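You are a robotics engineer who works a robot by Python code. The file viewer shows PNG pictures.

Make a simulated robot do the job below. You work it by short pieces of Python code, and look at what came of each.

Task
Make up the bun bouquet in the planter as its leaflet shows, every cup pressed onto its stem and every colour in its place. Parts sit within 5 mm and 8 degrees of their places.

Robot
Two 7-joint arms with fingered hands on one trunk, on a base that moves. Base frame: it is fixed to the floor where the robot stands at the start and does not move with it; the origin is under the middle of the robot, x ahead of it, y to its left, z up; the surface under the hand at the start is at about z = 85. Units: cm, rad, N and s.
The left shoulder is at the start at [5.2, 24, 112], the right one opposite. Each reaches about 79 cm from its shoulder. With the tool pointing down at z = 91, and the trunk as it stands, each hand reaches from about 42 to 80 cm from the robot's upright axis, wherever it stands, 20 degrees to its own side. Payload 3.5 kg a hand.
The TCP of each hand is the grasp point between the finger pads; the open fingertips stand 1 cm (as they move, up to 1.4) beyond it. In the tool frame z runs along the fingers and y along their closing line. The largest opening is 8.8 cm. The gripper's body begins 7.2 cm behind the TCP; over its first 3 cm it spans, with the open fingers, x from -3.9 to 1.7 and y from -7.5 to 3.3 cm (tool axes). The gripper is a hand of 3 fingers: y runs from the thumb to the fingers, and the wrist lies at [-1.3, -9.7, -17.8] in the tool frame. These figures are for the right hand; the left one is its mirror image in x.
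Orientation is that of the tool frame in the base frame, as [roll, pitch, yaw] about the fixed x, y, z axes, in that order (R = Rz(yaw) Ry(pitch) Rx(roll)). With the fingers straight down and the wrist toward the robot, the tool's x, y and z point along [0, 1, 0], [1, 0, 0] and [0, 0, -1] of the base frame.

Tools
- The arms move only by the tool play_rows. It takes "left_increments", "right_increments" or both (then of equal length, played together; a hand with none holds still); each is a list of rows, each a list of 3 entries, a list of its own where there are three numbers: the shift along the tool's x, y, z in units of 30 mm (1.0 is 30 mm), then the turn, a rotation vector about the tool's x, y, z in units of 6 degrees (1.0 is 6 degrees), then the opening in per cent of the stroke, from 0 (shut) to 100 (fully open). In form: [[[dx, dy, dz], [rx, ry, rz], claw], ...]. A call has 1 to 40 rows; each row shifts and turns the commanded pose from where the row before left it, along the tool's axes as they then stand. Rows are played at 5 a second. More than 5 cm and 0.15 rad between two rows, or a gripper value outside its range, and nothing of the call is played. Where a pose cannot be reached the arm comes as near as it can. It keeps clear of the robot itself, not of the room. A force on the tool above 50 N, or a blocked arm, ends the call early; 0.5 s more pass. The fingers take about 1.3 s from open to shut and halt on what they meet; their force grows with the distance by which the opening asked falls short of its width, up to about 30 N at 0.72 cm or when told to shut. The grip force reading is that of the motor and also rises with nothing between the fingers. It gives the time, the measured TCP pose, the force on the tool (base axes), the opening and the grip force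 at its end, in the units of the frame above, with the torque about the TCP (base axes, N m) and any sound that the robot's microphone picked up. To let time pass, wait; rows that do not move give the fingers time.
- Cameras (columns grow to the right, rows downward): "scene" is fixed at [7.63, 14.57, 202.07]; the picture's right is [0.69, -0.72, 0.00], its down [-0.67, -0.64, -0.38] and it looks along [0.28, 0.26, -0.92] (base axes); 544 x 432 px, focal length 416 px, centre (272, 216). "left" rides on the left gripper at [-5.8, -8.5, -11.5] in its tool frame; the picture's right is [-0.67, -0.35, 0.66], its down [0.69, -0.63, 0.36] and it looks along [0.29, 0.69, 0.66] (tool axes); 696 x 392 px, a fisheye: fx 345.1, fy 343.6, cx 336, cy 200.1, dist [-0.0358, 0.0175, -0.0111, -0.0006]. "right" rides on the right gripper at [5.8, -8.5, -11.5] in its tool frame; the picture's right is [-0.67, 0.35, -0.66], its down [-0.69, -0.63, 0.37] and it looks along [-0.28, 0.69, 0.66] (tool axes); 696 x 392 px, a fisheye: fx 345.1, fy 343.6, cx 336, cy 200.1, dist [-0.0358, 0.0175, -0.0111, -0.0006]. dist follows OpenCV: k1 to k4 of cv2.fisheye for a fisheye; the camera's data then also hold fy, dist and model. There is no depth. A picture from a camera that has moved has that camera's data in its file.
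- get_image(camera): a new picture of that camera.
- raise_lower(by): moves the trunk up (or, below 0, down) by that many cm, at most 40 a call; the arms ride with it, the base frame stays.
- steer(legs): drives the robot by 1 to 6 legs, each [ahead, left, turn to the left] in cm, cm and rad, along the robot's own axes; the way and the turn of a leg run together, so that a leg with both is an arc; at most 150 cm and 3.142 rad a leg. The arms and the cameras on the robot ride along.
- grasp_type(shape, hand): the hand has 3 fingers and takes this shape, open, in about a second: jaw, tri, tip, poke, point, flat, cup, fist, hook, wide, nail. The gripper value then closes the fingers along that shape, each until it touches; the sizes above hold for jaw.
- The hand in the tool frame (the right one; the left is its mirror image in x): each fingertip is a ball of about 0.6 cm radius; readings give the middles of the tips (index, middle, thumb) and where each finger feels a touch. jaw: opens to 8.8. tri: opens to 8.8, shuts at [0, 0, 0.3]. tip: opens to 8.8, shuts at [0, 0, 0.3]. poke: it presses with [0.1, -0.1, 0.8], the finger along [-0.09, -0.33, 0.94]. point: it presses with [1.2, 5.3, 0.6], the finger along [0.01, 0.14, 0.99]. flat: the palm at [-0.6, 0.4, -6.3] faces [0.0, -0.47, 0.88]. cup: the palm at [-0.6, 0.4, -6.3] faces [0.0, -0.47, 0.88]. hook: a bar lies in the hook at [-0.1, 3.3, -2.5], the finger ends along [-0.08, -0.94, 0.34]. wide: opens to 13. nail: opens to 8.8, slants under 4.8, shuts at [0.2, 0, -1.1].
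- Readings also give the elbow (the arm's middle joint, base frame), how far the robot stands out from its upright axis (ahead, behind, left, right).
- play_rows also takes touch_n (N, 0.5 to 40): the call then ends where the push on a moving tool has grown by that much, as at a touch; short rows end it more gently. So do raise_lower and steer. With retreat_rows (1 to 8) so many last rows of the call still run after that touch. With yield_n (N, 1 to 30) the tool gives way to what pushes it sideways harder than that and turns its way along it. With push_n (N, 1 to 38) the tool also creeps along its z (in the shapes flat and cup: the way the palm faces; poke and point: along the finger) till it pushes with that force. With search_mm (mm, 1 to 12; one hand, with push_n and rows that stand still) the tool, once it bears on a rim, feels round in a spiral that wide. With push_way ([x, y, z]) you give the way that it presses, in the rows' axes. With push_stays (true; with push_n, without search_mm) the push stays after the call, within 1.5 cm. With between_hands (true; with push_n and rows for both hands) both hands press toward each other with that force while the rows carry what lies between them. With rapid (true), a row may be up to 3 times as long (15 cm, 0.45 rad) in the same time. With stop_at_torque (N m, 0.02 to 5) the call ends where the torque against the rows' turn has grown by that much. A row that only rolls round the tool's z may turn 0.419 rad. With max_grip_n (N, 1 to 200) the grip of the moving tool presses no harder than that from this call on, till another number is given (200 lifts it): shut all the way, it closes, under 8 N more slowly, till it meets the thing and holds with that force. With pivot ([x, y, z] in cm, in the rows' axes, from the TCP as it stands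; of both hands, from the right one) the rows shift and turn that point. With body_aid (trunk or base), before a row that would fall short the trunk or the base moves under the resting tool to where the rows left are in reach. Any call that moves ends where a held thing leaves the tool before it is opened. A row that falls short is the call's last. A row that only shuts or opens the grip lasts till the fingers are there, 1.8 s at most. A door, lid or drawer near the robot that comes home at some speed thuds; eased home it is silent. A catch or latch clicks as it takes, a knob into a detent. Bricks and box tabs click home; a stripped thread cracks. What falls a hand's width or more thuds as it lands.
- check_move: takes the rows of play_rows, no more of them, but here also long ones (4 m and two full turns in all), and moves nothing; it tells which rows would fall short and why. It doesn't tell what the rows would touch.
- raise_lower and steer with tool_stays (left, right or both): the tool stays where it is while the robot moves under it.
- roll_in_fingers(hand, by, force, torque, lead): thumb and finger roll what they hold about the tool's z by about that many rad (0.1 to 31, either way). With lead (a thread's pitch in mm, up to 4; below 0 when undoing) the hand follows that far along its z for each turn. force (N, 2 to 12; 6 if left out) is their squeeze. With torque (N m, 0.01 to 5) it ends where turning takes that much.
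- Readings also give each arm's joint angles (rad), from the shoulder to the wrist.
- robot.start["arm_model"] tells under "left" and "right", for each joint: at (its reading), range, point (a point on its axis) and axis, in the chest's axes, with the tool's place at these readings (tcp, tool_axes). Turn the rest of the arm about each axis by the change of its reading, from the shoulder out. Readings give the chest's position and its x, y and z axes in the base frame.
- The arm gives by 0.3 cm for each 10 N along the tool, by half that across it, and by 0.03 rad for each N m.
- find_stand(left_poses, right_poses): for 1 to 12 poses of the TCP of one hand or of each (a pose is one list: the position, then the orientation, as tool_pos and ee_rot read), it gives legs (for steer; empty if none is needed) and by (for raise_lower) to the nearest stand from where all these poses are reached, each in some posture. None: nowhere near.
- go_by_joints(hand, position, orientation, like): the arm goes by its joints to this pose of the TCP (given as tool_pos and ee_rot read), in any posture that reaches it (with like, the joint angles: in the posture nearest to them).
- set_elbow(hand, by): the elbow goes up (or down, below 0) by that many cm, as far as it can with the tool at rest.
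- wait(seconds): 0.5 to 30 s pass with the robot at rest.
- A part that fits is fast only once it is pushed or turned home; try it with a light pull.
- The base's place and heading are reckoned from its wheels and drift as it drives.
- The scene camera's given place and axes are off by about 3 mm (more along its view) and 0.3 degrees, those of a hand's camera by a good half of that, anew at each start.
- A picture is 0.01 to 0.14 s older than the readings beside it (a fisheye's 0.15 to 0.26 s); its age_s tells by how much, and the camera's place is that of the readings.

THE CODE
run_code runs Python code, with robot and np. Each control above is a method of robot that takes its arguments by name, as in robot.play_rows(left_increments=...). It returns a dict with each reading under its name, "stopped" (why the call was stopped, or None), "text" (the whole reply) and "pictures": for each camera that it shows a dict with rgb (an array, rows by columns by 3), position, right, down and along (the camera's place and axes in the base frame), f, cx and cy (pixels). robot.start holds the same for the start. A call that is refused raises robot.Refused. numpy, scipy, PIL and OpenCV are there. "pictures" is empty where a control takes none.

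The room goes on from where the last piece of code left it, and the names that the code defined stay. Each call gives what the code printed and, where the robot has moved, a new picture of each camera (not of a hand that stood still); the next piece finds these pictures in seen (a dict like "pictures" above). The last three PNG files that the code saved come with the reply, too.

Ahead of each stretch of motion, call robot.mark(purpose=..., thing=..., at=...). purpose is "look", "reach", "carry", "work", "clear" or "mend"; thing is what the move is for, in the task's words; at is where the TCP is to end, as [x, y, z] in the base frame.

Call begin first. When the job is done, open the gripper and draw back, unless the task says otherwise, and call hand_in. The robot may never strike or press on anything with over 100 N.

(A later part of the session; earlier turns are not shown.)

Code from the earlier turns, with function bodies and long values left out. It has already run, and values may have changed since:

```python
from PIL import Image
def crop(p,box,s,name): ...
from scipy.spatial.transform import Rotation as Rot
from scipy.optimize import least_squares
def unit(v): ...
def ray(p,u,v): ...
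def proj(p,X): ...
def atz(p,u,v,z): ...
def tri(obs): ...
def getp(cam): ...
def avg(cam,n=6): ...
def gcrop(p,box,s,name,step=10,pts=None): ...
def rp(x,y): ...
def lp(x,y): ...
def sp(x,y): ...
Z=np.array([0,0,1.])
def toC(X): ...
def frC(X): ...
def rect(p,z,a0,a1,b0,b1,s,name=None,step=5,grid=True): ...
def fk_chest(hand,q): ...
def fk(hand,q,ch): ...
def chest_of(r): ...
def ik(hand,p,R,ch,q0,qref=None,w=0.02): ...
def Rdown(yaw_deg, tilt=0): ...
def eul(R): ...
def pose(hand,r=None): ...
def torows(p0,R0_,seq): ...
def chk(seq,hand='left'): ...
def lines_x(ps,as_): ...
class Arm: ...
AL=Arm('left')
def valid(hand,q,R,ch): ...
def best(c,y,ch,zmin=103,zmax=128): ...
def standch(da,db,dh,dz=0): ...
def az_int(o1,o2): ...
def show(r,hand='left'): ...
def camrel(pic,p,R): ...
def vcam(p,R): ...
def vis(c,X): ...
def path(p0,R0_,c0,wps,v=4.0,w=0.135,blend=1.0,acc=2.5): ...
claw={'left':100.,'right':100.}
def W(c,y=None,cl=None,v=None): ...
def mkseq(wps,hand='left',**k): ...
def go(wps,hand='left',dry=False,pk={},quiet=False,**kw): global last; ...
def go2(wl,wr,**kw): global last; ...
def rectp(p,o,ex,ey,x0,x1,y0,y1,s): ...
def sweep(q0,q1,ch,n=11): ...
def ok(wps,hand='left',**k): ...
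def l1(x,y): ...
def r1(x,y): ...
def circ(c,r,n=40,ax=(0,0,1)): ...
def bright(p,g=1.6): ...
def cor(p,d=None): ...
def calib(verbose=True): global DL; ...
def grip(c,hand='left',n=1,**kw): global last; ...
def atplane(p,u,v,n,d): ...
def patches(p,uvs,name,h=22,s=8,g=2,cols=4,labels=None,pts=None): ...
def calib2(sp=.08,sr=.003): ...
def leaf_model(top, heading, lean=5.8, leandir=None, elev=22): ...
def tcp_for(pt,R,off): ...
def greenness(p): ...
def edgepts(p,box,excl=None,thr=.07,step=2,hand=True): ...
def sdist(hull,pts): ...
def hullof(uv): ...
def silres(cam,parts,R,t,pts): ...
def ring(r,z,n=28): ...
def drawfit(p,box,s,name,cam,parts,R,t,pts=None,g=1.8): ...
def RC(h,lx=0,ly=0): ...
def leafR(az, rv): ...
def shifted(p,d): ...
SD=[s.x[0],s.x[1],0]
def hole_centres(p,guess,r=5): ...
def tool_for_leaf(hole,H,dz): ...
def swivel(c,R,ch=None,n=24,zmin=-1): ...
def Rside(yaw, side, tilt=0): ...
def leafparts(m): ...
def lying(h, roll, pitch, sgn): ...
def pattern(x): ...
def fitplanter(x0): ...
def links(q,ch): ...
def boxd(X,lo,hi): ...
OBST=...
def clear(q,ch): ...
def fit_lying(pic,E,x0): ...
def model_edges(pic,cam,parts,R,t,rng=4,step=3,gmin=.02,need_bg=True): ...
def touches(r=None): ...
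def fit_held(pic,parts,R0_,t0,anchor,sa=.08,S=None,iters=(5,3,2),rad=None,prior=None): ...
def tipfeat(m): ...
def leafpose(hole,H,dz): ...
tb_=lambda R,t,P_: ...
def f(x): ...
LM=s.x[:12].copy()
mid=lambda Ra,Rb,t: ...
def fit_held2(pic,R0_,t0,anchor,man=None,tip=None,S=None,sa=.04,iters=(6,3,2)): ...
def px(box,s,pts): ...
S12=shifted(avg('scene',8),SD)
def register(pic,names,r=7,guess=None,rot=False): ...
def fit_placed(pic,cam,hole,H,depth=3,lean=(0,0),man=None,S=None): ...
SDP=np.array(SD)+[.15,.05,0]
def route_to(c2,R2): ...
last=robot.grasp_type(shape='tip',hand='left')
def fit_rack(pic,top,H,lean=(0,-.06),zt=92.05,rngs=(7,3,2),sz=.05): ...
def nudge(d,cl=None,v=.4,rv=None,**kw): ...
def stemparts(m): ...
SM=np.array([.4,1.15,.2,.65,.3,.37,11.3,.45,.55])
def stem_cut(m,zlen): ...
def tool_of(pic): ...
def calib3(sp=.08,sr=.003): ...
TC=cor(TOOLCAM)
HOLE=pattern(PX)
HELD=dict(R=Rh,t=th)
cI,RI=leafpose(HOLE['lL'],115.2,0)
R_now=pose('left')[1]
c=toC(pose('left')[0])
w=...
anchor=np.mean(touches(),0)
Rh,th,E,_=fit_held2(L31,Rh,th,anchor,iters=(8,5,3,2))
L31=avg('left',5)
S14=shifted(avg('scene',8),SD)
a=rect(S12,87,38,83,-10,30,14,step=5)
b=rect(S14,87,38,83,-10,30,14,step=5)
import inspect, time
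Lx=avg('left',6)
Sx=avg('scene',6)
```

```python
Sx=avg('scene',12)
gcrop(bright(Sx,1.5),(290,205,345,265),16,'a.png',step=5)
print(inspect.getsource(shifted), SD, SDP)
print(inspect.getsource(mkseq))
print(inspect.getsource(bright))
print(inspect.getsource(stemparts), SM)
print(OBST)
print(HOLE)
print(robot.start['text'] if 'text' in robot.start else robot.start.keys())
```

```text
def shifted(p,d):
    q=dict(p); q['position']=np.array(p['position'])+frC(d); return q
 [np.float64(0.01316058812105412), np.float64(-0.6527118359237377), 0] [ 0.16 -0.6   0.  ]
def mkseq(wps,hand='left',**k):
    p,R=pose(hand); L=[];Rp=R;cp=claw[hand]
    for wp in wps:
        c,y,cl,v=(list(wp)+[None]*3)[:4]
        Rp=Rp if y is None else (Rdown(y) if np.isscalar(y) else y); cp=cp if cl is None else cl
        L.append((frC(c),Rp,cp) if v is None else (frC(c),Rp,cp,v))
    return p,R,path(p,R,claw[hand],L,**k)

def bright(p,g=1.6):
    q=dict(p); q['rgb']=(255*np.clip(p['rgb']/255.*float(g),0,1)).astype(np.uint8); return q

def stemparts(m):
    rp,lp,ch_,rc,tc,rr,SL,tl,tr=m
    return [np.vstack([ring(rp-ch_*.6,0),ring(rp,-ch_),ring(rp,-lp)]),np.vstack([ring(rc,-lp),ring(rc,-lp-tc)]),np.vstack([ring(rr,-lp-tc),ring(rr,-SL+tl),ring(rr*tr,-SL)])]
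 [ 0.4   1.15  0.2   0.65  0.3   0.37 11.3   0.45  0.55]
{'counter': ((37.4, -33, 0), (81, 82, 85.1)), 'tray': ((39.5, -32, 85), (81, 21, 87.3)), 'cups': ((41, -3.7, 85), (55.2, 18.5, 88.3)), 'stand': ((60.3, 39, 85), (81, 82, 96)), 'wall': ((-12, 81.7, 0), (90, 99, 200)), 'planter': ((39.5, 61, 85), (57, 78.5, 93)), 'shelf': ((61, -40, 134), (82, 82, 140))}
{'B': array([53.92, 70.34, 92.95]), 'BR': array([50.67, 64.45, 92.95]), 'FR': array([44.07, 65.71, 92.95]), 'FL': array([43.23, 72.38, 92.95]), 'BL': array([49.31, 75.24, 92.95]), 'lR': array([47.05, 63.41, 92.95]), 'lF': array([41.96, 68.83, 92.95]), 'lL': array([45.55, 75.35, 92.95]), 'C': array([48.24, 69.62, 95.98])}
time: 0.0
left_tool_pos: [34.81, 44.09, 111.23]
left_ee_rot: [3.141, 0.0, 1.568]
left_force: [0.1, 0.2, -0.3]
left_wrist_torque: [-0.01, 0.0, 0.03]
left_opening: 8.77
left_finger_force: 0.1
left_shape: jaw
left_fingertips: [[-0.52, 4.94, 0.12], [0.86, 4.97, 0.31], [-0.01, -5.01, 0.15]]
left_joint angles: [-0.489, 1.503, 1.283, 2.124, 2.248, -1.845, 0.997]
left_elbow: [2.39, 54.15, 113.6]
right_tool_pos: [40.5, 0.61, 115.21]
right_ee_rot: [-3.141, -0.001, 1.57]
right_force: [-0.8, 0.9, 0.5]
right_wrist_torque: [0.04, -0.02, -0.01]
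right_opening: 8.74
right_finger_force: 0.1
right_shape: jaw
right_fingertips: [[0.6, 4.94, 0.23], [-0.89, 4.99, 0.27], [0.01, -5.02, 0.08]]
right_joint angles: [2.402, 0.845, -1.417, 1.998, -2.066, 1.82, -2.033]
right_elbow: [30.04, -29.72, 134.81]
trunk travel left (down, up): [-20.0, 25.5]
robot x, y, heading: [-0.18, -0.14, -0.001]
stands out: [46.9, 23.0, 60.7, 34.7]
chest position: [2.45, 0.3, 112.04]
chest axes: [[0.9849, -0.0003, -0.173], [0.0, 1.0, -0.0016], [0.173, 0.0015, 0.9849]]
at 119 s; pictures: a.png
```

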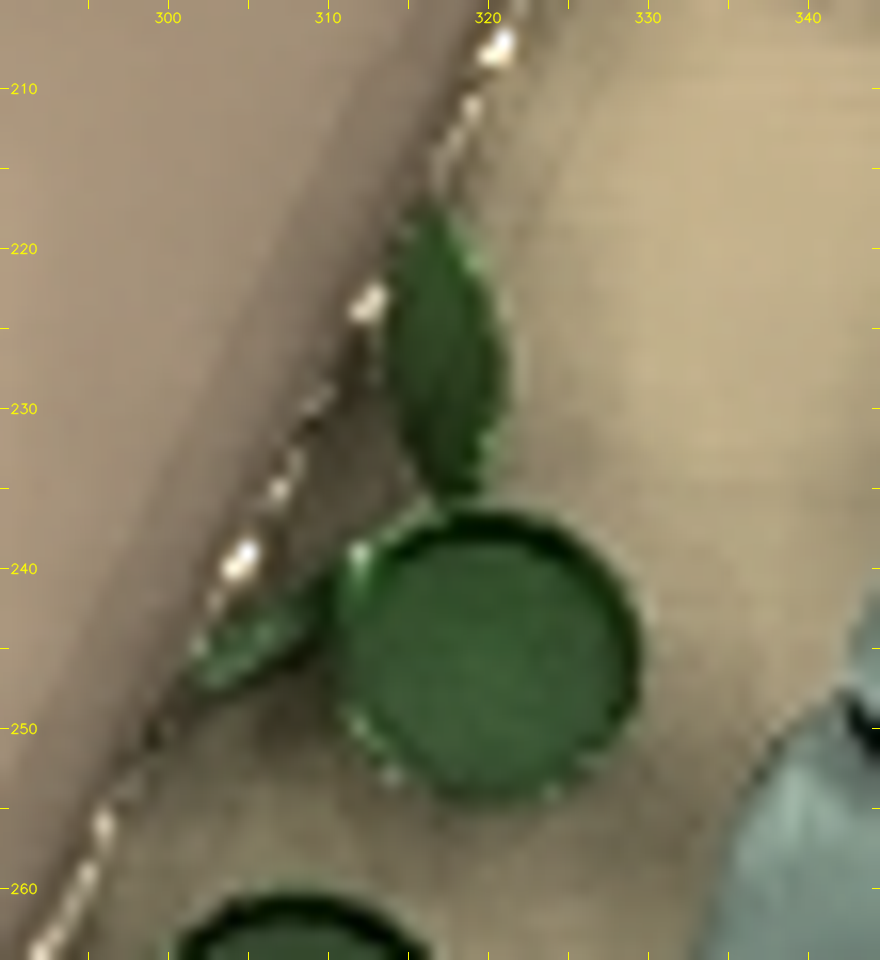

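```python
def cp(pts,box,s): return np.array(pts,float)/s+np.array(box[:2])-.5
EL=cp([(688,225),(685,300),(685,400),(693,500),(700,580),(717,225),(720,300),(720,400),(722,500),(727,580),(703,215),(300,712),(400,682),(500,657),(600,632),(680,608),(330,762),(400,742),(640,672),(700,655),(745,640),(283,743),(768,615)],(340,270),7)
ESn=cp([(432,205),(390,290),(385,360),(400,430),(430,490),(470,250),(500,330),(503,400),(490,470),(190,682),(230,690),(300,650),(235,622)],(290,205),16)
cL=cor(Lx); cS=shifted(Sx,SD); parts=leafparts(LM)
R0_=lying(np.radians(154),np.radians(10),0,-1)
def posef(x): return Rot.from_rotvec(x[3:]).as_matrix()@R0_,frC(x[:3])
def f(x):
    R,t=posef(x); return np.r_[silres(cL,parts,R,t,EL)/.7,silres(cS,parts,R,t,ESn)/.5]
s=least_squares(f,[55.3,17,86.5,0,0,0],loss='soft_l1',x_scale=[.1]*3+[.03]*3)
R2l,t2l=posef(s.x); print(s.x,s.cost)
print('top',toC(t2l),'foot',toC(t2l-R2l[:,2]*6.65),'axes',[toC(R2l[:,i]) for i in range(3)])
B=toC(parts[0]@R2l.T+t2l); print('blade zmin',B[B[:,2].argmin()],'zmax',B[B[:,2].argmax()],'tip',B[30])
drawfit(Lx,(340,270,500,392),7,'a.png',cL,parts,R2l,t2l,EL,1.6)
drawfit(Sx,(290,205,345,265),16,'b.png',cS,parts,R2l,t2l,ESn,1.5)
```

```text
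[55.57 17.04 85.62  0.56  0.2  -0.08] 19.453327912860402
top [55.57 17.04 85.62] foot [49.86 19.89 87.47] axes [array([0.5 , 0.61, 0.62]), array([-0.1 , -0.67,  0.74]), array([ 0.86, -0.43, -0.28])]
blade zmin [56.25 18.3  85.31] zmax [58.59 18.43 88.86] tip [59.62 19.71 88.57]
at 119 s; pictures: a.png, b.png
```

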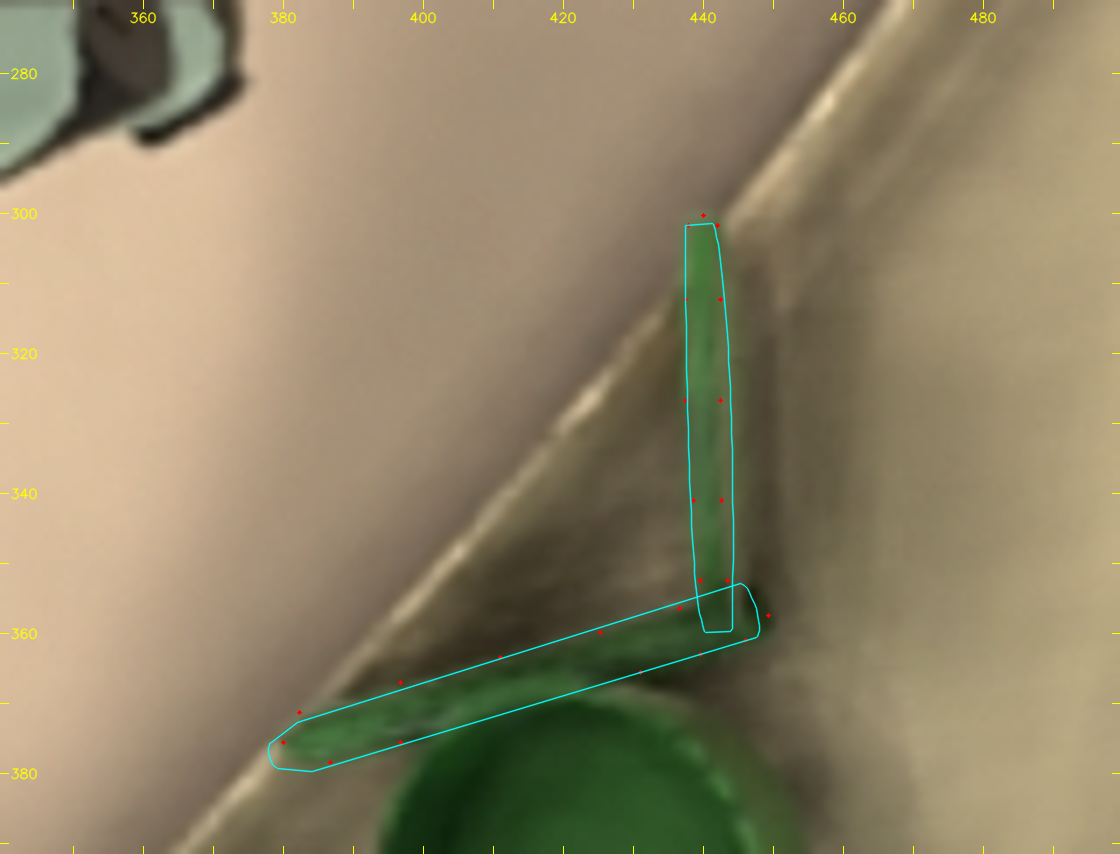

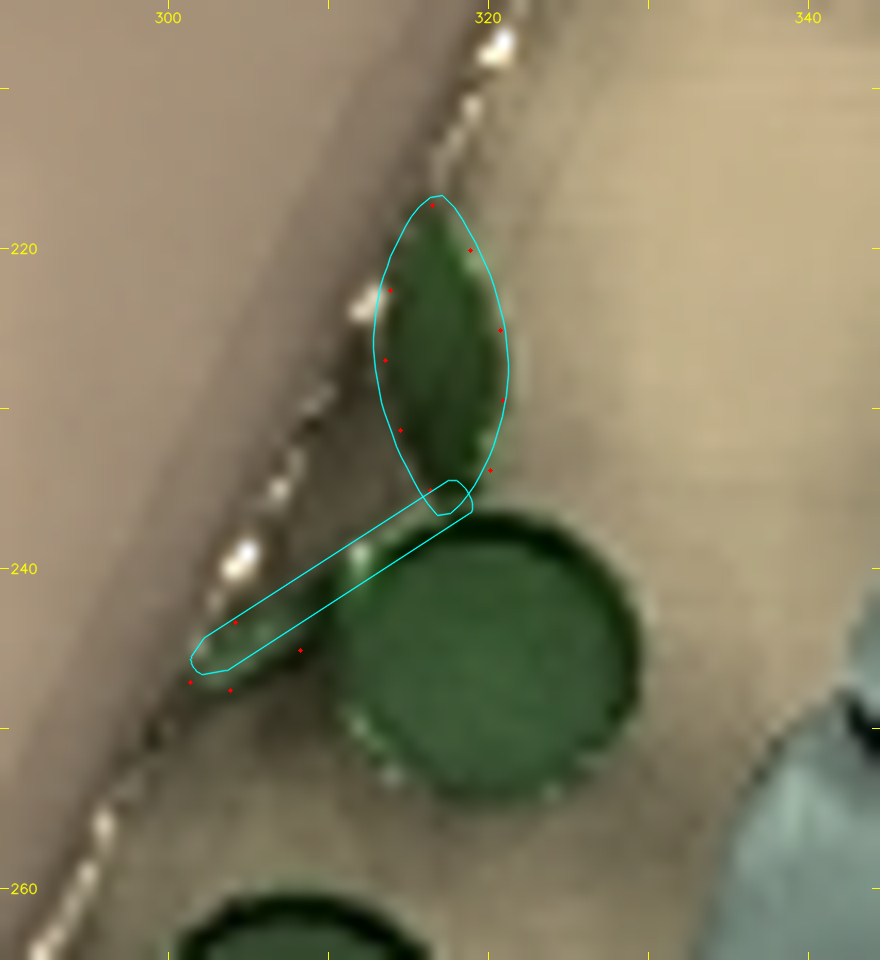

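```python
el_=LM[1]; BX=np.array([np.cos(el_),0,np.sin(el_)]); BN=np.array([-np.sin(el_),0,np.cos(el_)]); EY=np.array([0,1.,0])
def bladegrip(psi,s=3.6,off=0.,top=False):
    # tool frame in the leaf's frame; psi from the +y edge toward the tip; top: thumb on top
    z=-(np.cos(np.radians(psi))*EY+np.sin(np.radians(psi))*BX); y=-BN if top else BN
    Rg=np.stack([np.cross(y,z),y,z],1); pg=np.array([0,0,LM[4]])+s*BX+off*EY
    return Rg,pg-Rg@np.array([.2,0,.3])
Rg,pg=bladegrip(33,3.6,.35)
Rp=R2l@Rg; cpk=toC(t2l+R2l@pg); print('pick',cpk,[toC(Rp[:,i]) for i in range(3)])
swivel(cpk,Rp)
for dep in (-4,2.5):
    Rl=RC(187.2); tl=frC(HOLE['lF'])+Z*(LM[8]-dep)
    Ri=Rl@Rg; ci=toC(tl+Rl@pg); print('insert',ci,[toC(Ri[:,i]) for i in range(3)],'cam',toC(frC(ci)+Ri@np.array([-5.8,-8.5,-11.5])),'wrist',toC(frC(ci)+Ri@np.array([1.3,-9.7,-17.8])))
    swivel(ci,Ri)
print(AL.rg.T); show(last); print(HELD)
Rl=RC(187.2); tl=frC(HOLE['lF'])+Z*(LM[8]+4)
print(chk([(cpk+[0,0,7],Rp),(cpk,Rp),(cpk+[0,0,8],Rp),(toC(tl+Rl@pg),Ri),(ci,Ri)]))
```

```text
pick [57.95 18.22 87.97] [array([0.7 , 0.71, 0.  ]), array([ 0.63, -0.61, -0.48]), array([-0.34,  0.34, -0.88])]
   [ 0.28  0.96 -0.19  1.77  1.61 -1.92  0.67] [ 37.77  38.44 105.34] 0.74
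   [ 0.36  1.15 -0.42  1.78  1.65 -1.67  0.66] [ 39.61  40.36 110.32] 0.73
   [ 0.54  1.33 -0.74  1.79  1.68 -1.41  0.64] [ 41.57  40.82 115.71] 0.72
   [ 0.85  1.44 -1.2   1.8   1.71 -1.15  0.61] [ 43.44  39.81 120.87] 0.71
   [ 1.27  1.46 -1.75  1.8   1.75 -0.91  0.56] [ 45.14  37.55 125.48] 0.71
   [ 1.64  1.38 -2.26  1.79  1.82 -0.66  0.49] [ 46.7   34.03 129.56] 0.31
   [ 1.8   1.28 -2.52  1.78  1.92 -0.5   0.4 ] [ 47.58  31.04 131.8 ] 0.05
   [ 1.8   0.07  2.52  1.79 -1.03 -1.17 -1.58] [ 44.35   0.72 124.87] 0.05
   [ 1.68 -0.07  2.32  1.79 -0.83 -1.4  -1.44] [ 42.49  -1.13 120.41] 0.25
   [ 1.51 -0.19  2.07  1.8  -0.61 -1.65 -1.25] [ 40.38  -1.77 115.21] 0.21
   [ 1.31 -0.26  1.8   1.8  -0.36 -1.9  -1.03] [ 38.33  -0.94 110.01] 0.14
   [ 1.08 -0.28  1.5   1.81 -0.07 -2.14 -0.77] [ 36.51   1.28 105.18] 0.12
   [ 0.87 -0.23  1.22  1.8   0.26 -2.38 -0.46] [ 35.04   4.68 101.06] 0.17
   [ 0.69 -0.14  0.97  1.8   0.63 -2.59 -0.11] [34.01  8.94 97.92] 0.26
   [ 0.54 -0.02  0.75  1.79  0.99 -2.74  0.23] [33.44 13.69 95.91] 0.12
   [ 0.42  0.14  0.55  1.78  1.29 -2.79  0.51] [33.32 19.21 95.  ] 0.07
   [ 0.33  0.36  0.33  1.78  1.46 -2.62  0.64] [33.86 25.94 95.75] 0.24
   [ 0.28  0.56  0.16  1.77  1.53 -2.4   0.67] [34.83 31.07 97.9 ] 0.46
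   [ 0.26  0.76 -0.01  1.77  1.57 -2.17  0.68] [ 36.15  35.26 101.13] 0.69
insert [ 38.71  67.7  104.49] [array([-0.85,  0.44,  0.3 ]), array([0.35, 0.04, 0.94]), array([ 0.4 ,  0.9 , -0.19])] cam [36.05 54.46 97.03] wrist [27.09 51.9  99.21]
   [-0.74  0.22  0.92  1.88 -1.39 -0.73  2.11] [  2.68  36.99 101.41] 0.42
   [-0.88  0.36  0.76  1.87 -1.19 -0.99  2.2 ] [  1.51  40.7  105.77] 0.27
   [-1.01  0.52  0.61  1.86 -0.99 -1.25  2.34] [  1.82  44.17 110.37] 0.15
   [-1.1   0.68  0.49  1.86 -0.79 -1.48  2.48] [  3.33  46.92 114.49] 0.05
   [-1.1   0.69  0.48  1.86 -0.79 -1.48  2.48] [  3.39  46.96 114.52] 0.05
   [-1.1   1.74 -0.49  1.86  0.98 -2.79 -2.19] [ 28.    49.55 127.81] 0.05
   [ 0.69  0.5   2.52  1.86  1.66 -1.42 -1.64] [ 40.47  26.5  100.64] 0.05
   [ 0.68  0.48  2.5   1.87  1.67 -1.39 -1.65] [ 40.05  26.26 100.18] 0.07
   [ 0.55  0.33  2.35  1.87  1.7  -1.13 -1.67] [35.81 24.64 96.64] 0.22
   [ 0.4   0.19  2.18  1.88  1.74 -0.87 -1.72] [30.69 23.88 93.97] 0.39
   [ 0.22  0.09  1.98  1.89  1.81 -0.61 -1.79] [24.98 24.09 92.36] 0.49
   [ 0.02  0.02  1.75  1.89  1.99 -0.35 -1.98] [18.99 25.32 91.97] 0.43
   [-0.18  0.01  1.54  1.89  2.72 -0.15 -2.68] [13.76 27.3  92.77] 0.15
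   [-0.37  0.04  1.33  1.89 -2.14 -0.22  2.33] [ 9.3  29.86 94.55] 0.44
   [-0.56  0.11  1.12  1.88 -1.64 -0.47  2.08] [ 5.33 33.27 97.55] 0.51
insert [38.71 67.7  97.99] [array([-0.85,  0.44,  0.3 ]), array([0.35, 0.04, 0.94]), array([ 0.4 ,  0.9 , -0.19])] cam [36.05 54.46 90.53] wrist [27.09 51.9  92.71]
   [-0.67  0.21  0.84  1.68 -1.62 -0.85  2.38] [ 4.15 36.24 99.89] 0.48
   [-0.8   0.36  0.65  1.67 -1.35 -1.08  2.41] [  3.31  40.03 103.51] 0.35
   [-0.89  0.52  0.48  1.67 -1.1  -1.33  2.5 ] [  3.83  43.6  107.3 ] 0.26
   [-0.97  0.69  0.32  1.66 -0.85 -1.58  2.63] [  5.62  46.73 111.03] 0.18
   [-1.02  0.88  0.16  1.66 -0.58 -1.83  2.8 ] [  8.57  49.21 114.46] 0.14
   [-1.03  1.01  0.04  1.66 -0.37 -2.    2.95] [ 11.23  50.49 116.58] 0.05
   [-1.    1.27 -0.23  1.66  0.1  -2.34 -2.95] [ 17.44  51.68 119.74] 0.05
   [-0.88  1.43 -0.51  1.67  0.49 -2.57 -2.62] [ 22.19  51.46 120.99] 0.27
   [-0.57  1.58 -0.98  1.69  0.94 -2.81 -2.21] [ 27.35  50.31 121.38] 0.05
   [ 0.59  1.49 -2.52  1.67  1.52 -2.81 -1.69] [ 37.73  44.83 118.54] 0.05
   [ 0.58  0.38  2.52  1.67  1.86 -1.32 -1.85] [36.81 25.27 97.41] 0.05
   [ 0.51  0.28  2.39  1.68  1.91 -1.15 -1.91] [33.92 24.13 95.49] 0.17
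   [ 0.37  0.15  2.19  1.69  2.03 -0.91 -2.01] [29.12 23.25 93.35] 0.37
   [ 0.2   0.05  1.98  1.69  2.21 -0.68 -2.19] [23.87 23.37 92.11] 0.45
   [ 0.02 -0.01  1.74  1.69  2.55 -0.49 -2.5 ] [18.63 24.48 91.87] 0.31
   [-0.35  0.02  1.27  1.69 -2.45 -0.45  2.73] [ 9.68 29.13 94.21] 0.27
   [-0.52  0.1   1.05  1.69 -1.96 -0.62  2.46] [ 6.34 32.49 96.7 ] 0.50
[[-1.15 -0.4  -2.57  0.03 -2.86 -2.86 -3.  ]
 [ 2.97  2.57  2.57  2.51  2.86  2.86  3.  ]]
t 119.4 stopped: stopped in row 9 (left hand): the held thing left the tool; the commanded pose is now the measured one | C [ 62.96  18.14 101.33] yaw 79.2 z [-0.16  0.02 -0.99] F [-0.18 -0.57  0.4 ] T [0.01 0.01 0.03] open 0.0 grip 5.2
   q [ 0.9  -0.06  0.67  1.67 -0.03 -2.84  2.03] elbow [ 39.21   7.3  102.6 ] tips [[-0.11, 0.33, 0.29], [0.69, -0.26, -4.17], [0.04, -0.36, 0.39]]
   > left joints allow a turn about the tool's z of: [5.061, -1.047]
   > heard: thud
   > stopped in row 9 (left hand): the held thing left the tool; the commanded pose is now the measured one
{'R': array([[ 0.97, -0.11,  0.22],
       [-0.11, -0.99,  0.01],
       [ 0.22, -0.03, -0.98]]), 't': array([ 0.1 , -0.1 , -1.73])}
every row is in reach
left fingertips at the last pose, as now bent (base frame): [[16.7, 76.3, 97.9], [15.1, 72.0, 98.4], [16.2, 76.2, 97.3]]
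at 119 s; pictures: scene
```

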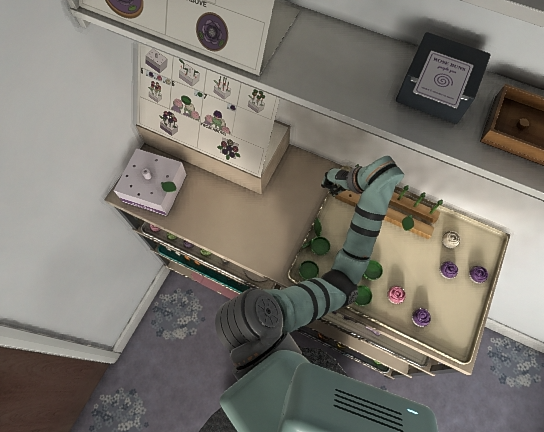

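```python
robot.mark(purpose='mend',thing='fallen leaf 2: reach for its blade',at=[float(v) for v in frC(cpk)])
last=robot.grasp_type(shape='jaw',hand='left'); claw['left']=100
c1=toC(frC(cpk)-Rp[:,2]*5.0)
print(c1)
go([(c1+[0.5,0,3.5],mid(pose('left')[1],Rp,.85),45),(c1,Rp,30,2.)])
L32=avg('left',6)
drawfit(L32,(280,150,560,392),4,'a.png',cor(L32),parts,R2l,t2l,None,1.5)
```

```text
[59.66 16.55 92.36]
t 124.9 stopped: None | C [59.55 16.15 92.45] yaw -44.4 z [-0.34  0.33 -0.88] F [ 0.42 -0.34  0.3 ] T [ 0.03 -0.01  0.  ] open 2.49 grip 0.1
   q [ 0.78 -0.11  0.92  1.79  0.84 -2.88  0.2 ] elbow [36.02  8.41 99.68] tips [[-0.47, 1.83, 0.34], [0.86, 1.9, 0.34], [0.03, -1.99, 0.29]]
   > left joints allow a turn about the tool's z of: [2.269, -2.967]
at 125 s; pictures: scene, left, a.png
```

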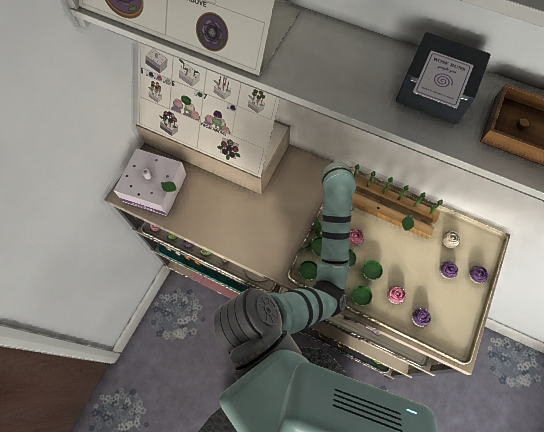

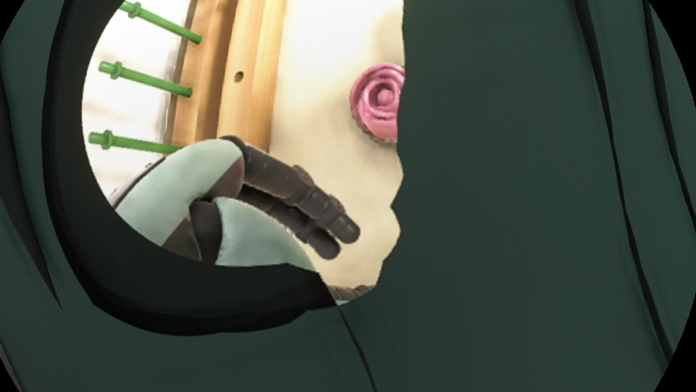

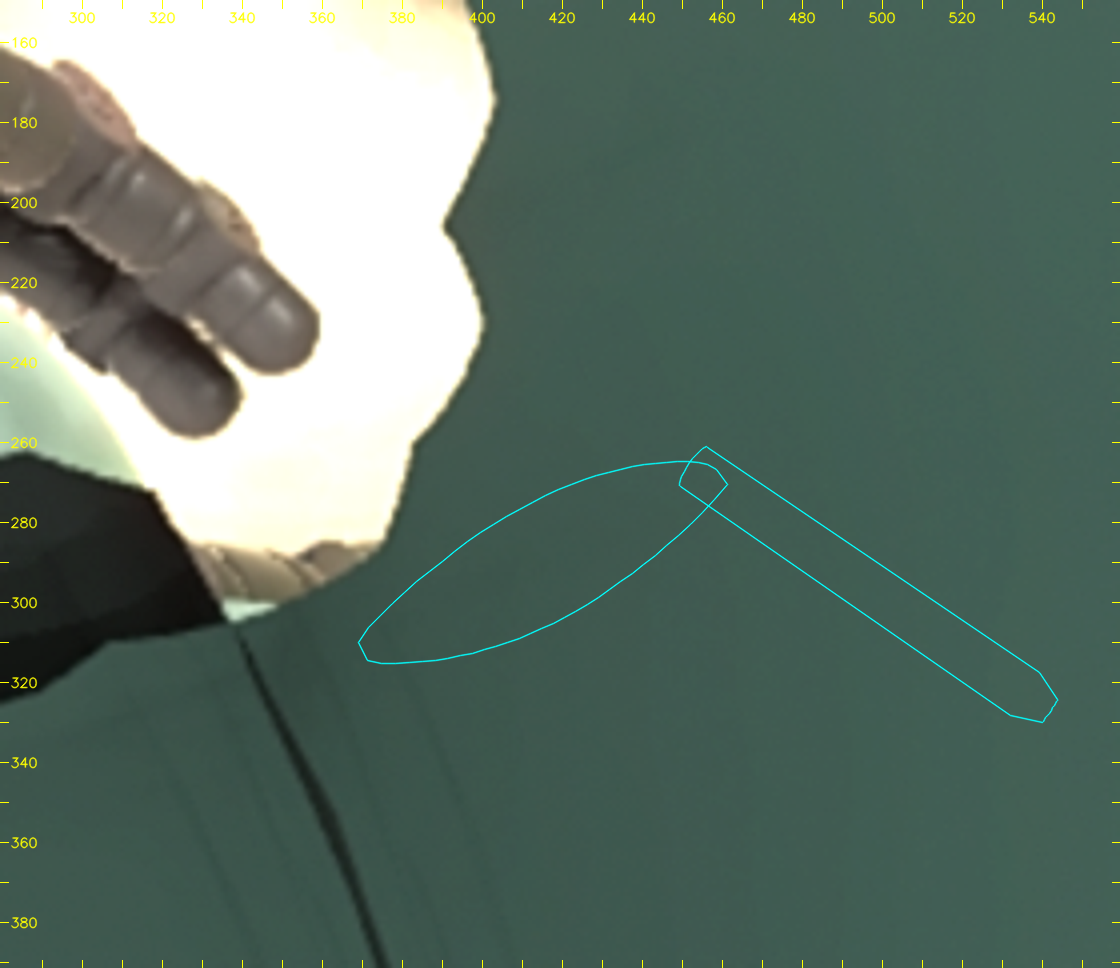

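```python
last=robot.set_elbow(hand='left',by=11); show(last)
L32=avg('left',6)
drawfit(L32,(280,150,560,392),4,'a.png',cor(L32),parts,R2l,t2l,None,1.5)
```

```text
t 126.4 stopped: None | C [59.57 16.18 92.5 ] yaw -44.3 z [-0.34  0.33 -0.88] F [-0.03 -0.41 -0.5 ] T [0.02 0.02 0.01] open 2.5 grip 0.1
   q [ 1.32 -0.27  1.65  1.8  -0.31 -2.07 -0.85] elbow [ 38.36  -1.13 110.75] tips [[-0.47, 1.83, 0.34], [0.86, 1.9, 0.34], [0.03, -1.99, 0.29]]
at 126 s; pictures: scene, a.png
```

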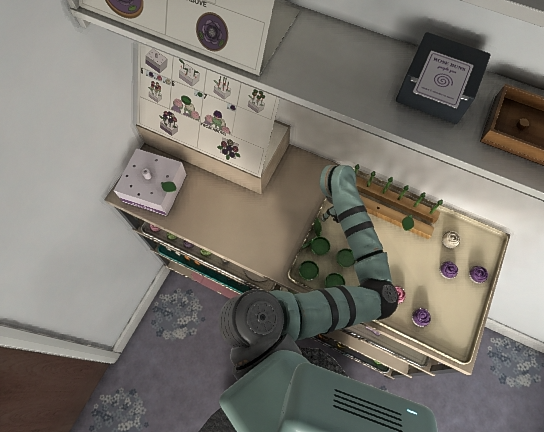

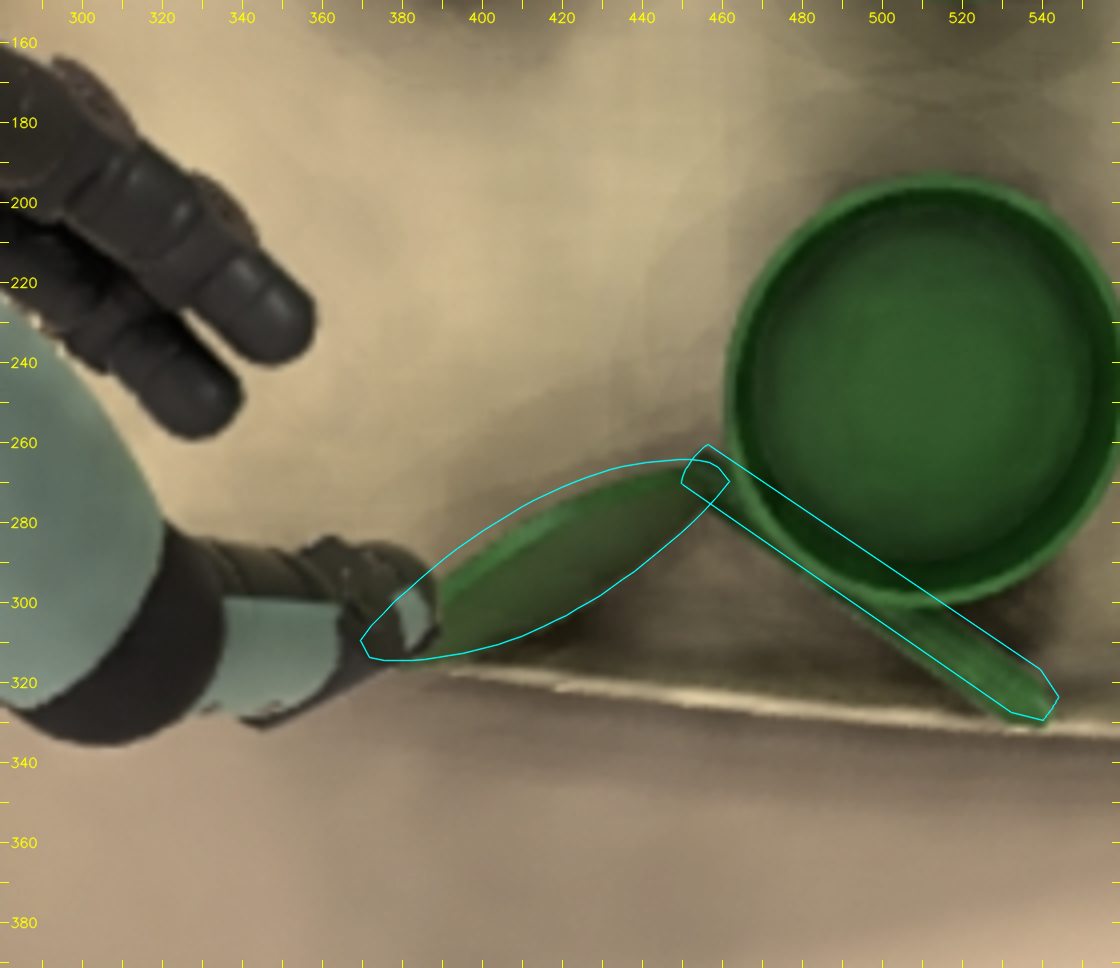

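```python
E32=cp([(445,578),(500,537),(560,501),(620,475),(680,464),(700,512),(640,560),(570,607),(500,640),(450,655),(760,548),(860,615),(950,680),(1005,718),(1035,727),(1053,705),(1040,675),(960,612)],(280,150),4)
def f(x):
    R,t=posef(x); return np.r_[silres(cL,parts,R,t,EL)/.7,silres(cS,parts,R,t,ESn)/.8,silres(cor(L32),parts,R,t,E32)/.7]
s=least_squares(f,s.x,loss='soft_l1',x_scale=[.1]*3+[.03]*3)
R2l,t2l=posef(s.x); print(s.x,s.cost)
print('top',toC(t2l),'foot',toC(t2l-R2l[:,2]*6.65),'axes',[toC(R2l[:,i]) for i in range(3)])
drawfit(L32,(280,150,560,392),4,'a.png',cor(L32),parts,R2l,t2l,E32,1.5)
Rg,pg=bladegrip(33,3.6,.2)
Rp=R2l@Rg; cpk=toC(t2l+R2l@pg); print('pick',cpk,[toC(Rp[:,i]) for i in range(3)])
for tp_ in ([-0.47,1.83,.34],[.86,1.9,.34],[.03,-1.99,.29]): print(toC(frC(cpk)+Rp@np.array(tp_)))
print(go([(cpk,Rp,22,1.3)],dry=True))
```

```text
[55.55 17.03 85.58  0.49  0.17 -0.09] 29.387039437418
top [55.55 17.03 85.58] foot [49.85 20.05 87.22] axes [array([0.51, 0.65, 0.57]), array([-0.1 , -0.61,  0.78]), array([ 0.86, -0.45, -0.25])]
pick [57.95 18.46 87.72] [array([ 0.71,  0.71, -0.05]), array([ 0.62, -0.65, -0.43]), array([-0.34,  0.27, -0.9 ])]
[58.64 17.02 86.65]
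[59.62 17.92 86.55]
[56.64 19.86 88.32]
6 rows: every row is in reach
None
at 126 s; pictures: scene, a.png
```

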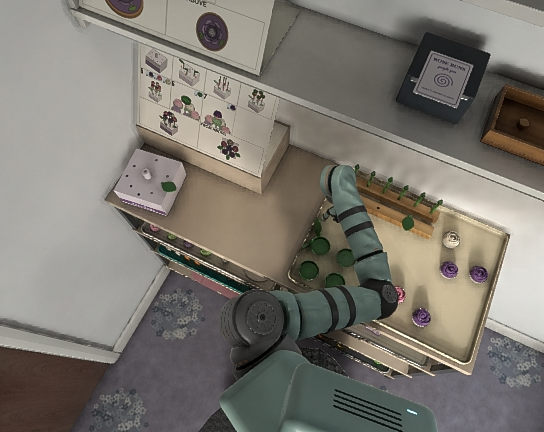

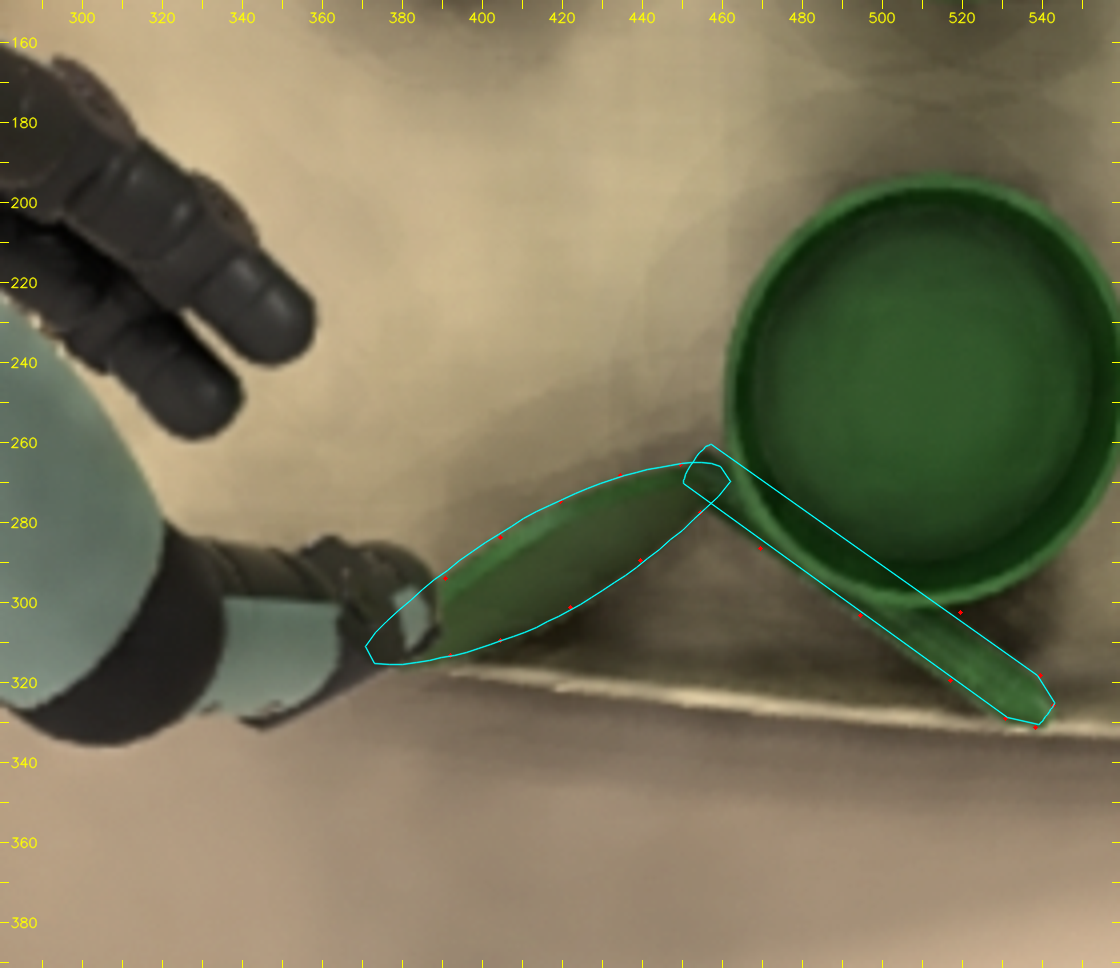

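```python
go([(cpk,Rp,22,1.3)])
grip(0,max_grip_n=6)
L33=avg('left',4)
drawfit(L33,(280,150,640,392),3.5,'a.png',cor(L33),parts,R2l,t2l,None,1.5)
```

```text
t 128.0 stopped: None | C [57.89 18.72 87.64] yaw -46.4 z [-0.34  0.28 -0.9 ] F [-0.45  0.56 -0.2 ] T [-0.03  0.03  0.06] open 1.9 grip 0.0
   q [ 1.34 -0.22  1.88  1.81 -0.32 -1.93 -1.1 ] elbow [ 39.65  -0.24 111.18] tips [[-0.47, 1.64, 0.32], [0.91, 1.52, 0.3], [0.01, -1.62, 0.26]]
   > left joints allow a turn about the tool's z of: [3.142, -0.175]
t 129.5 stopped: None | C [57.92 18.67 87.63] yaw -46.4 z [-0.34  0.28 -0.9 ] F [-0.32  0.31  0.  ] T [0.03 0.   0.01] open 0.01 grip 6.4
   q [ 1.34 -0.22  1.87  1.81 -0.32 -1.93 -1.09] elbow [ 39.61   0.24 111.14] tips [[-0.5, 0.61, 0.37], [0.86, 0.61, 0.36], [0.01, -0.62, 0.35]]
   > left_touch: [[-0.49, 0.2, 0.31], [0.9, 0.23, 0.27], [0.01, -0.05, 0.32]]
   > left joints allow a turn about the tool's z of: [3.142, -0.175]
at 130 s; pictures: scene, left, a.png
```

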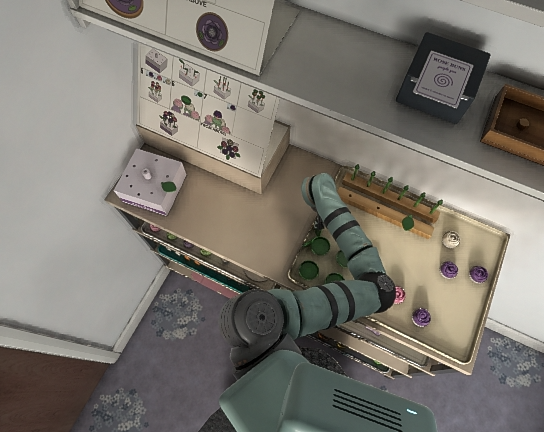

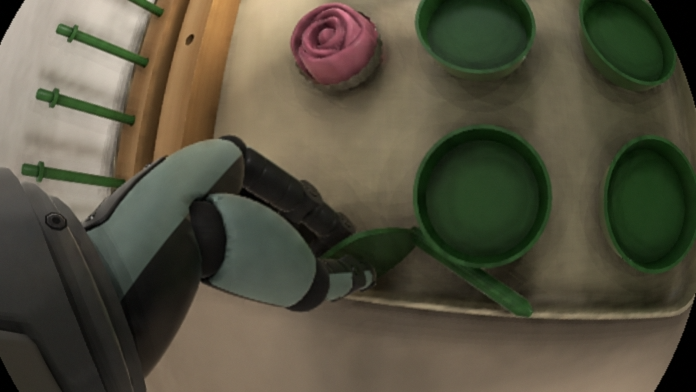

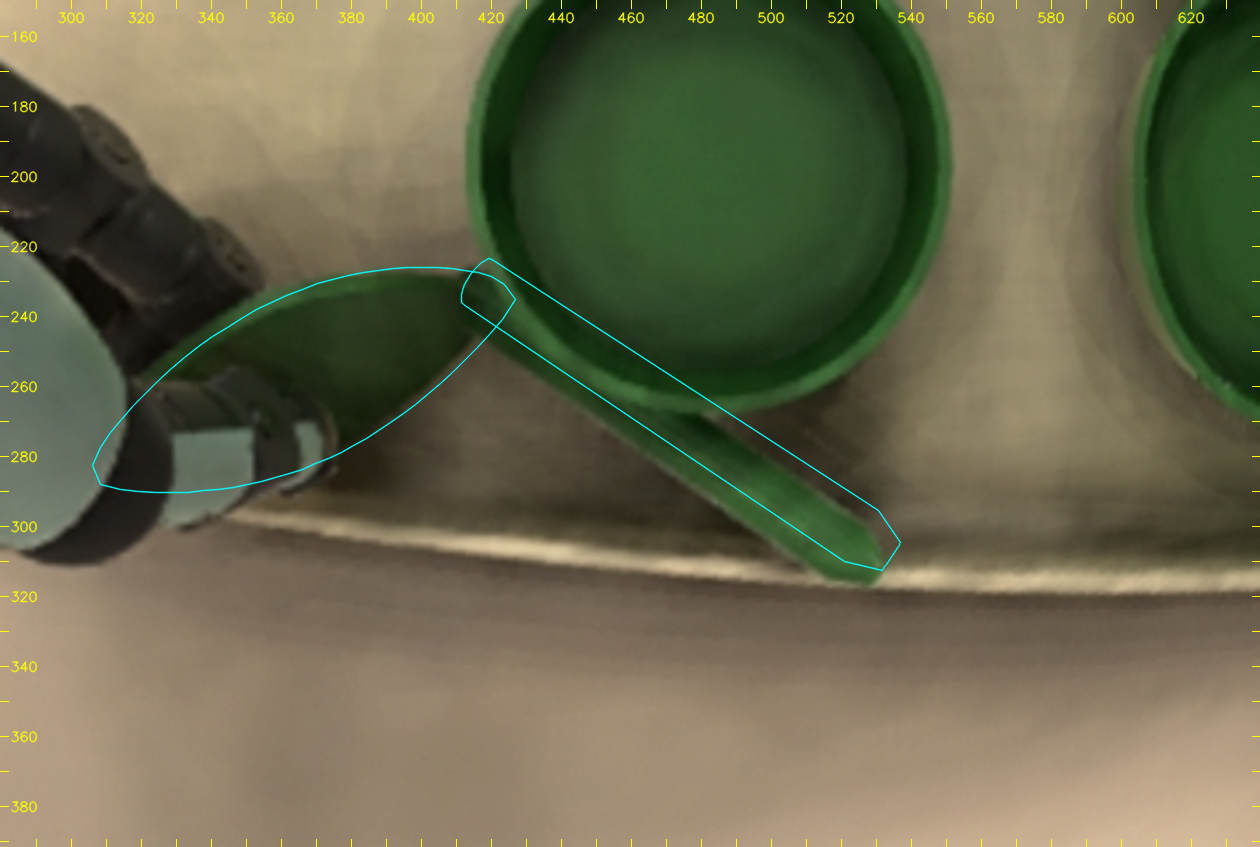

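```python
p,R=pose('left'); c=toC(p)
Rl=RC(187.2); Ri=Rl@Rg; tl=frC(HOLE['lF'])+Z*(LM[8]+4); cab=toC(tl+Rl@pg)
robot.mark(purpose='carry',thing='leaf 2 to the front leaf hole of the planter',at=[float(v) for v in frC(cab)])
Rm=mid(R,Ri,.25)
wp=[(c+[0.1,.2,1.2],R,0,.8),(c+[0,1.2,4.],R,0,1.5),([54,31,96],Rm,0,3.)]
print(chk([(w[0],w[1]) for w in wp]+[([46,48,101],mid(R,Ri,.7)),(cab,Ri),(cab-[0,0,7],Ri)]))
print(toC(frC([54,31,96])+Rm@Rg.T@(np.array([0,0,-6.65])-pg)))
go(wp)
L34=avg('left',4)
pt_,Rt_=tool_of(L34); Rrel=Rg.T; trel=-Rg.T@pg
drawfit(L34,(280,150,640,392),3.5,'a.png',TC,parts,Rrel,trel,None,1.5)
```

```text
every row is in reach
left fingertips at the last pose, as now bent (base frame): [[17.1, 76.6, 97.6], [15.7, 76.8, 98.1], [16.2, 76.4, 96.7]]
[46.82 30.86 91.9 ]
t 132.5 stopped: None | C [54.2  30.91 95.69] yaw -23.8 z [ 0.01  0.37 -0.93] F [-0.58  0.5  -0.9 ] T [-0.02 -0.05  0.01] open 0.01 grip 5.7
   q [ 1.65  0.02  2.21  2.34 -0.16 -1.67 -1.8 ] elbow [ 44.58   1.92 120.63] tips [[-0.5, 0.61, 0.37], [0.86, 0.61, 0.36], [0.01, -0.62, 0.35]]
   > left_touch: [[-0.4, 0.24, 0.27], [0.89, 0.21, 0.32], [0.01, -0.13, 0.31]]
   > left joints allow a turn about the tool's z of: [2.967, -0.698]
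at 133 s; pictures: scene, left, a.png
```

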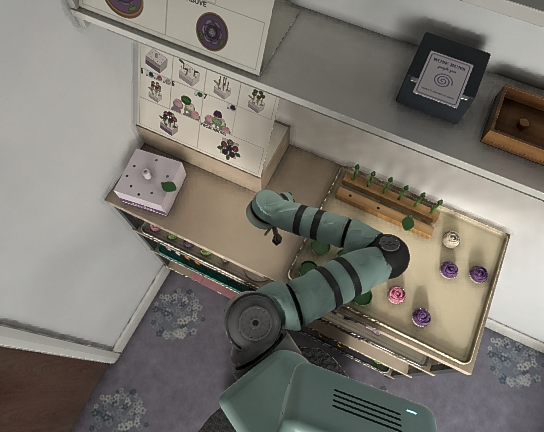

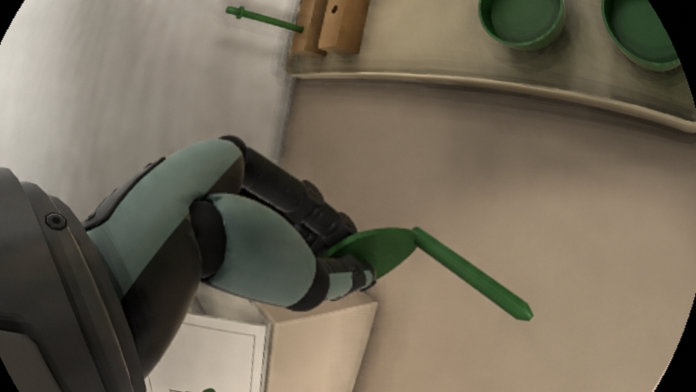

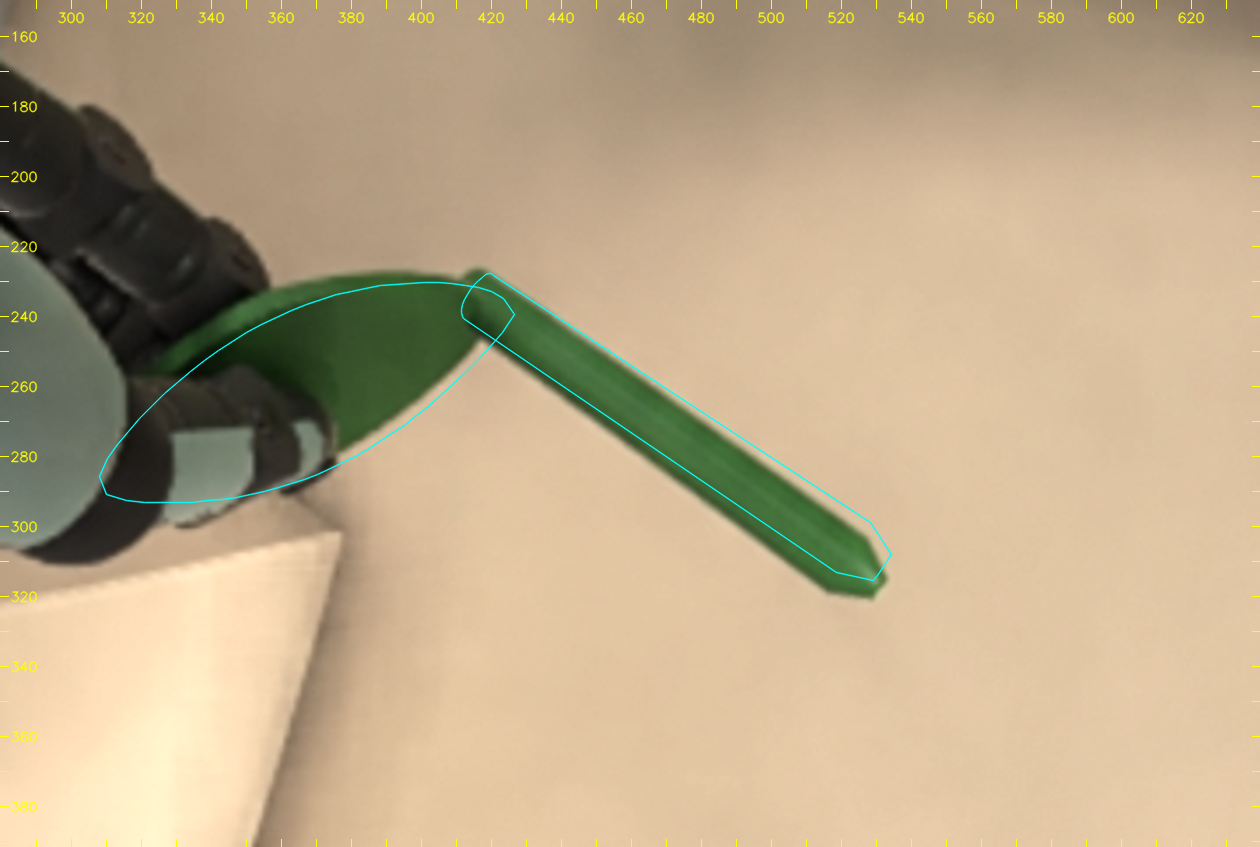

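```python
def fit_pinch(pic,R0,t0,box=(325,200,600,380),excl=None,verbose=True):
    x=np.zeros(6)
    def ps(x):
        R=Rot.from_rotvec(x[3:]).as_matrix(); c=np.array([0,0,.35]); return R@R0,R@(t0-c)+c+x[:3]
    E=edgepts(pic,box,excl)
    def f(x):
        R,t=ps(x); n=R@BN; d=(np.array([0.1,0,.35])-(t+R@np.array([0,0,LM[4]])))@n
        return np.r_[silres(TC,parts,R,t,E)/.6,d/.05,n[0]/.03,n[2]/.15]
    s=least_squares(f,x,loss='soft_l1',x_scale=[.1]*3+[.03]*3); R,t=ps(s.x)
    J=s.jac; Cv=np.linalg.inv(J.T@J)
    if verbose: print('n',len(E),'rms %.2f'%np.sqrt(np.mean(s.fun**2)),'top',t,'foot',t-R[:,2]*LM[8],'normal',R@BN,'sd',np.sqrt(np.diag(Cv)))
    return R,t,E
Rh,th,E=fit_pinch(L34,Rrel,trel)
time.sleep(1.5)
L35=avg('left',4); Rh,th,E=fit_pinch(L35,Rh,th)
drawfit(L35,(300,190,560,350),5,'a.png',TC,parts,Rh,th,E,1.5)
```

```text
n 189 rms 7.17 top [-2.67  0.13  1.71] foot [-4.46 -6.18  2.81] normal [-0.03  1.    0.02] sd [0.03 0.03 0.04 0.01 0.01 0.  ]
n 189 rms 7.58 top [-2.67  0.13  1.69] foot [-4.47 -6.2   2.73] normal [-0.03  1.    0.03] sd [0.02 0.03 0.04 0.01 0.01 0.  ]
at 133 s; pictures: a.png
```

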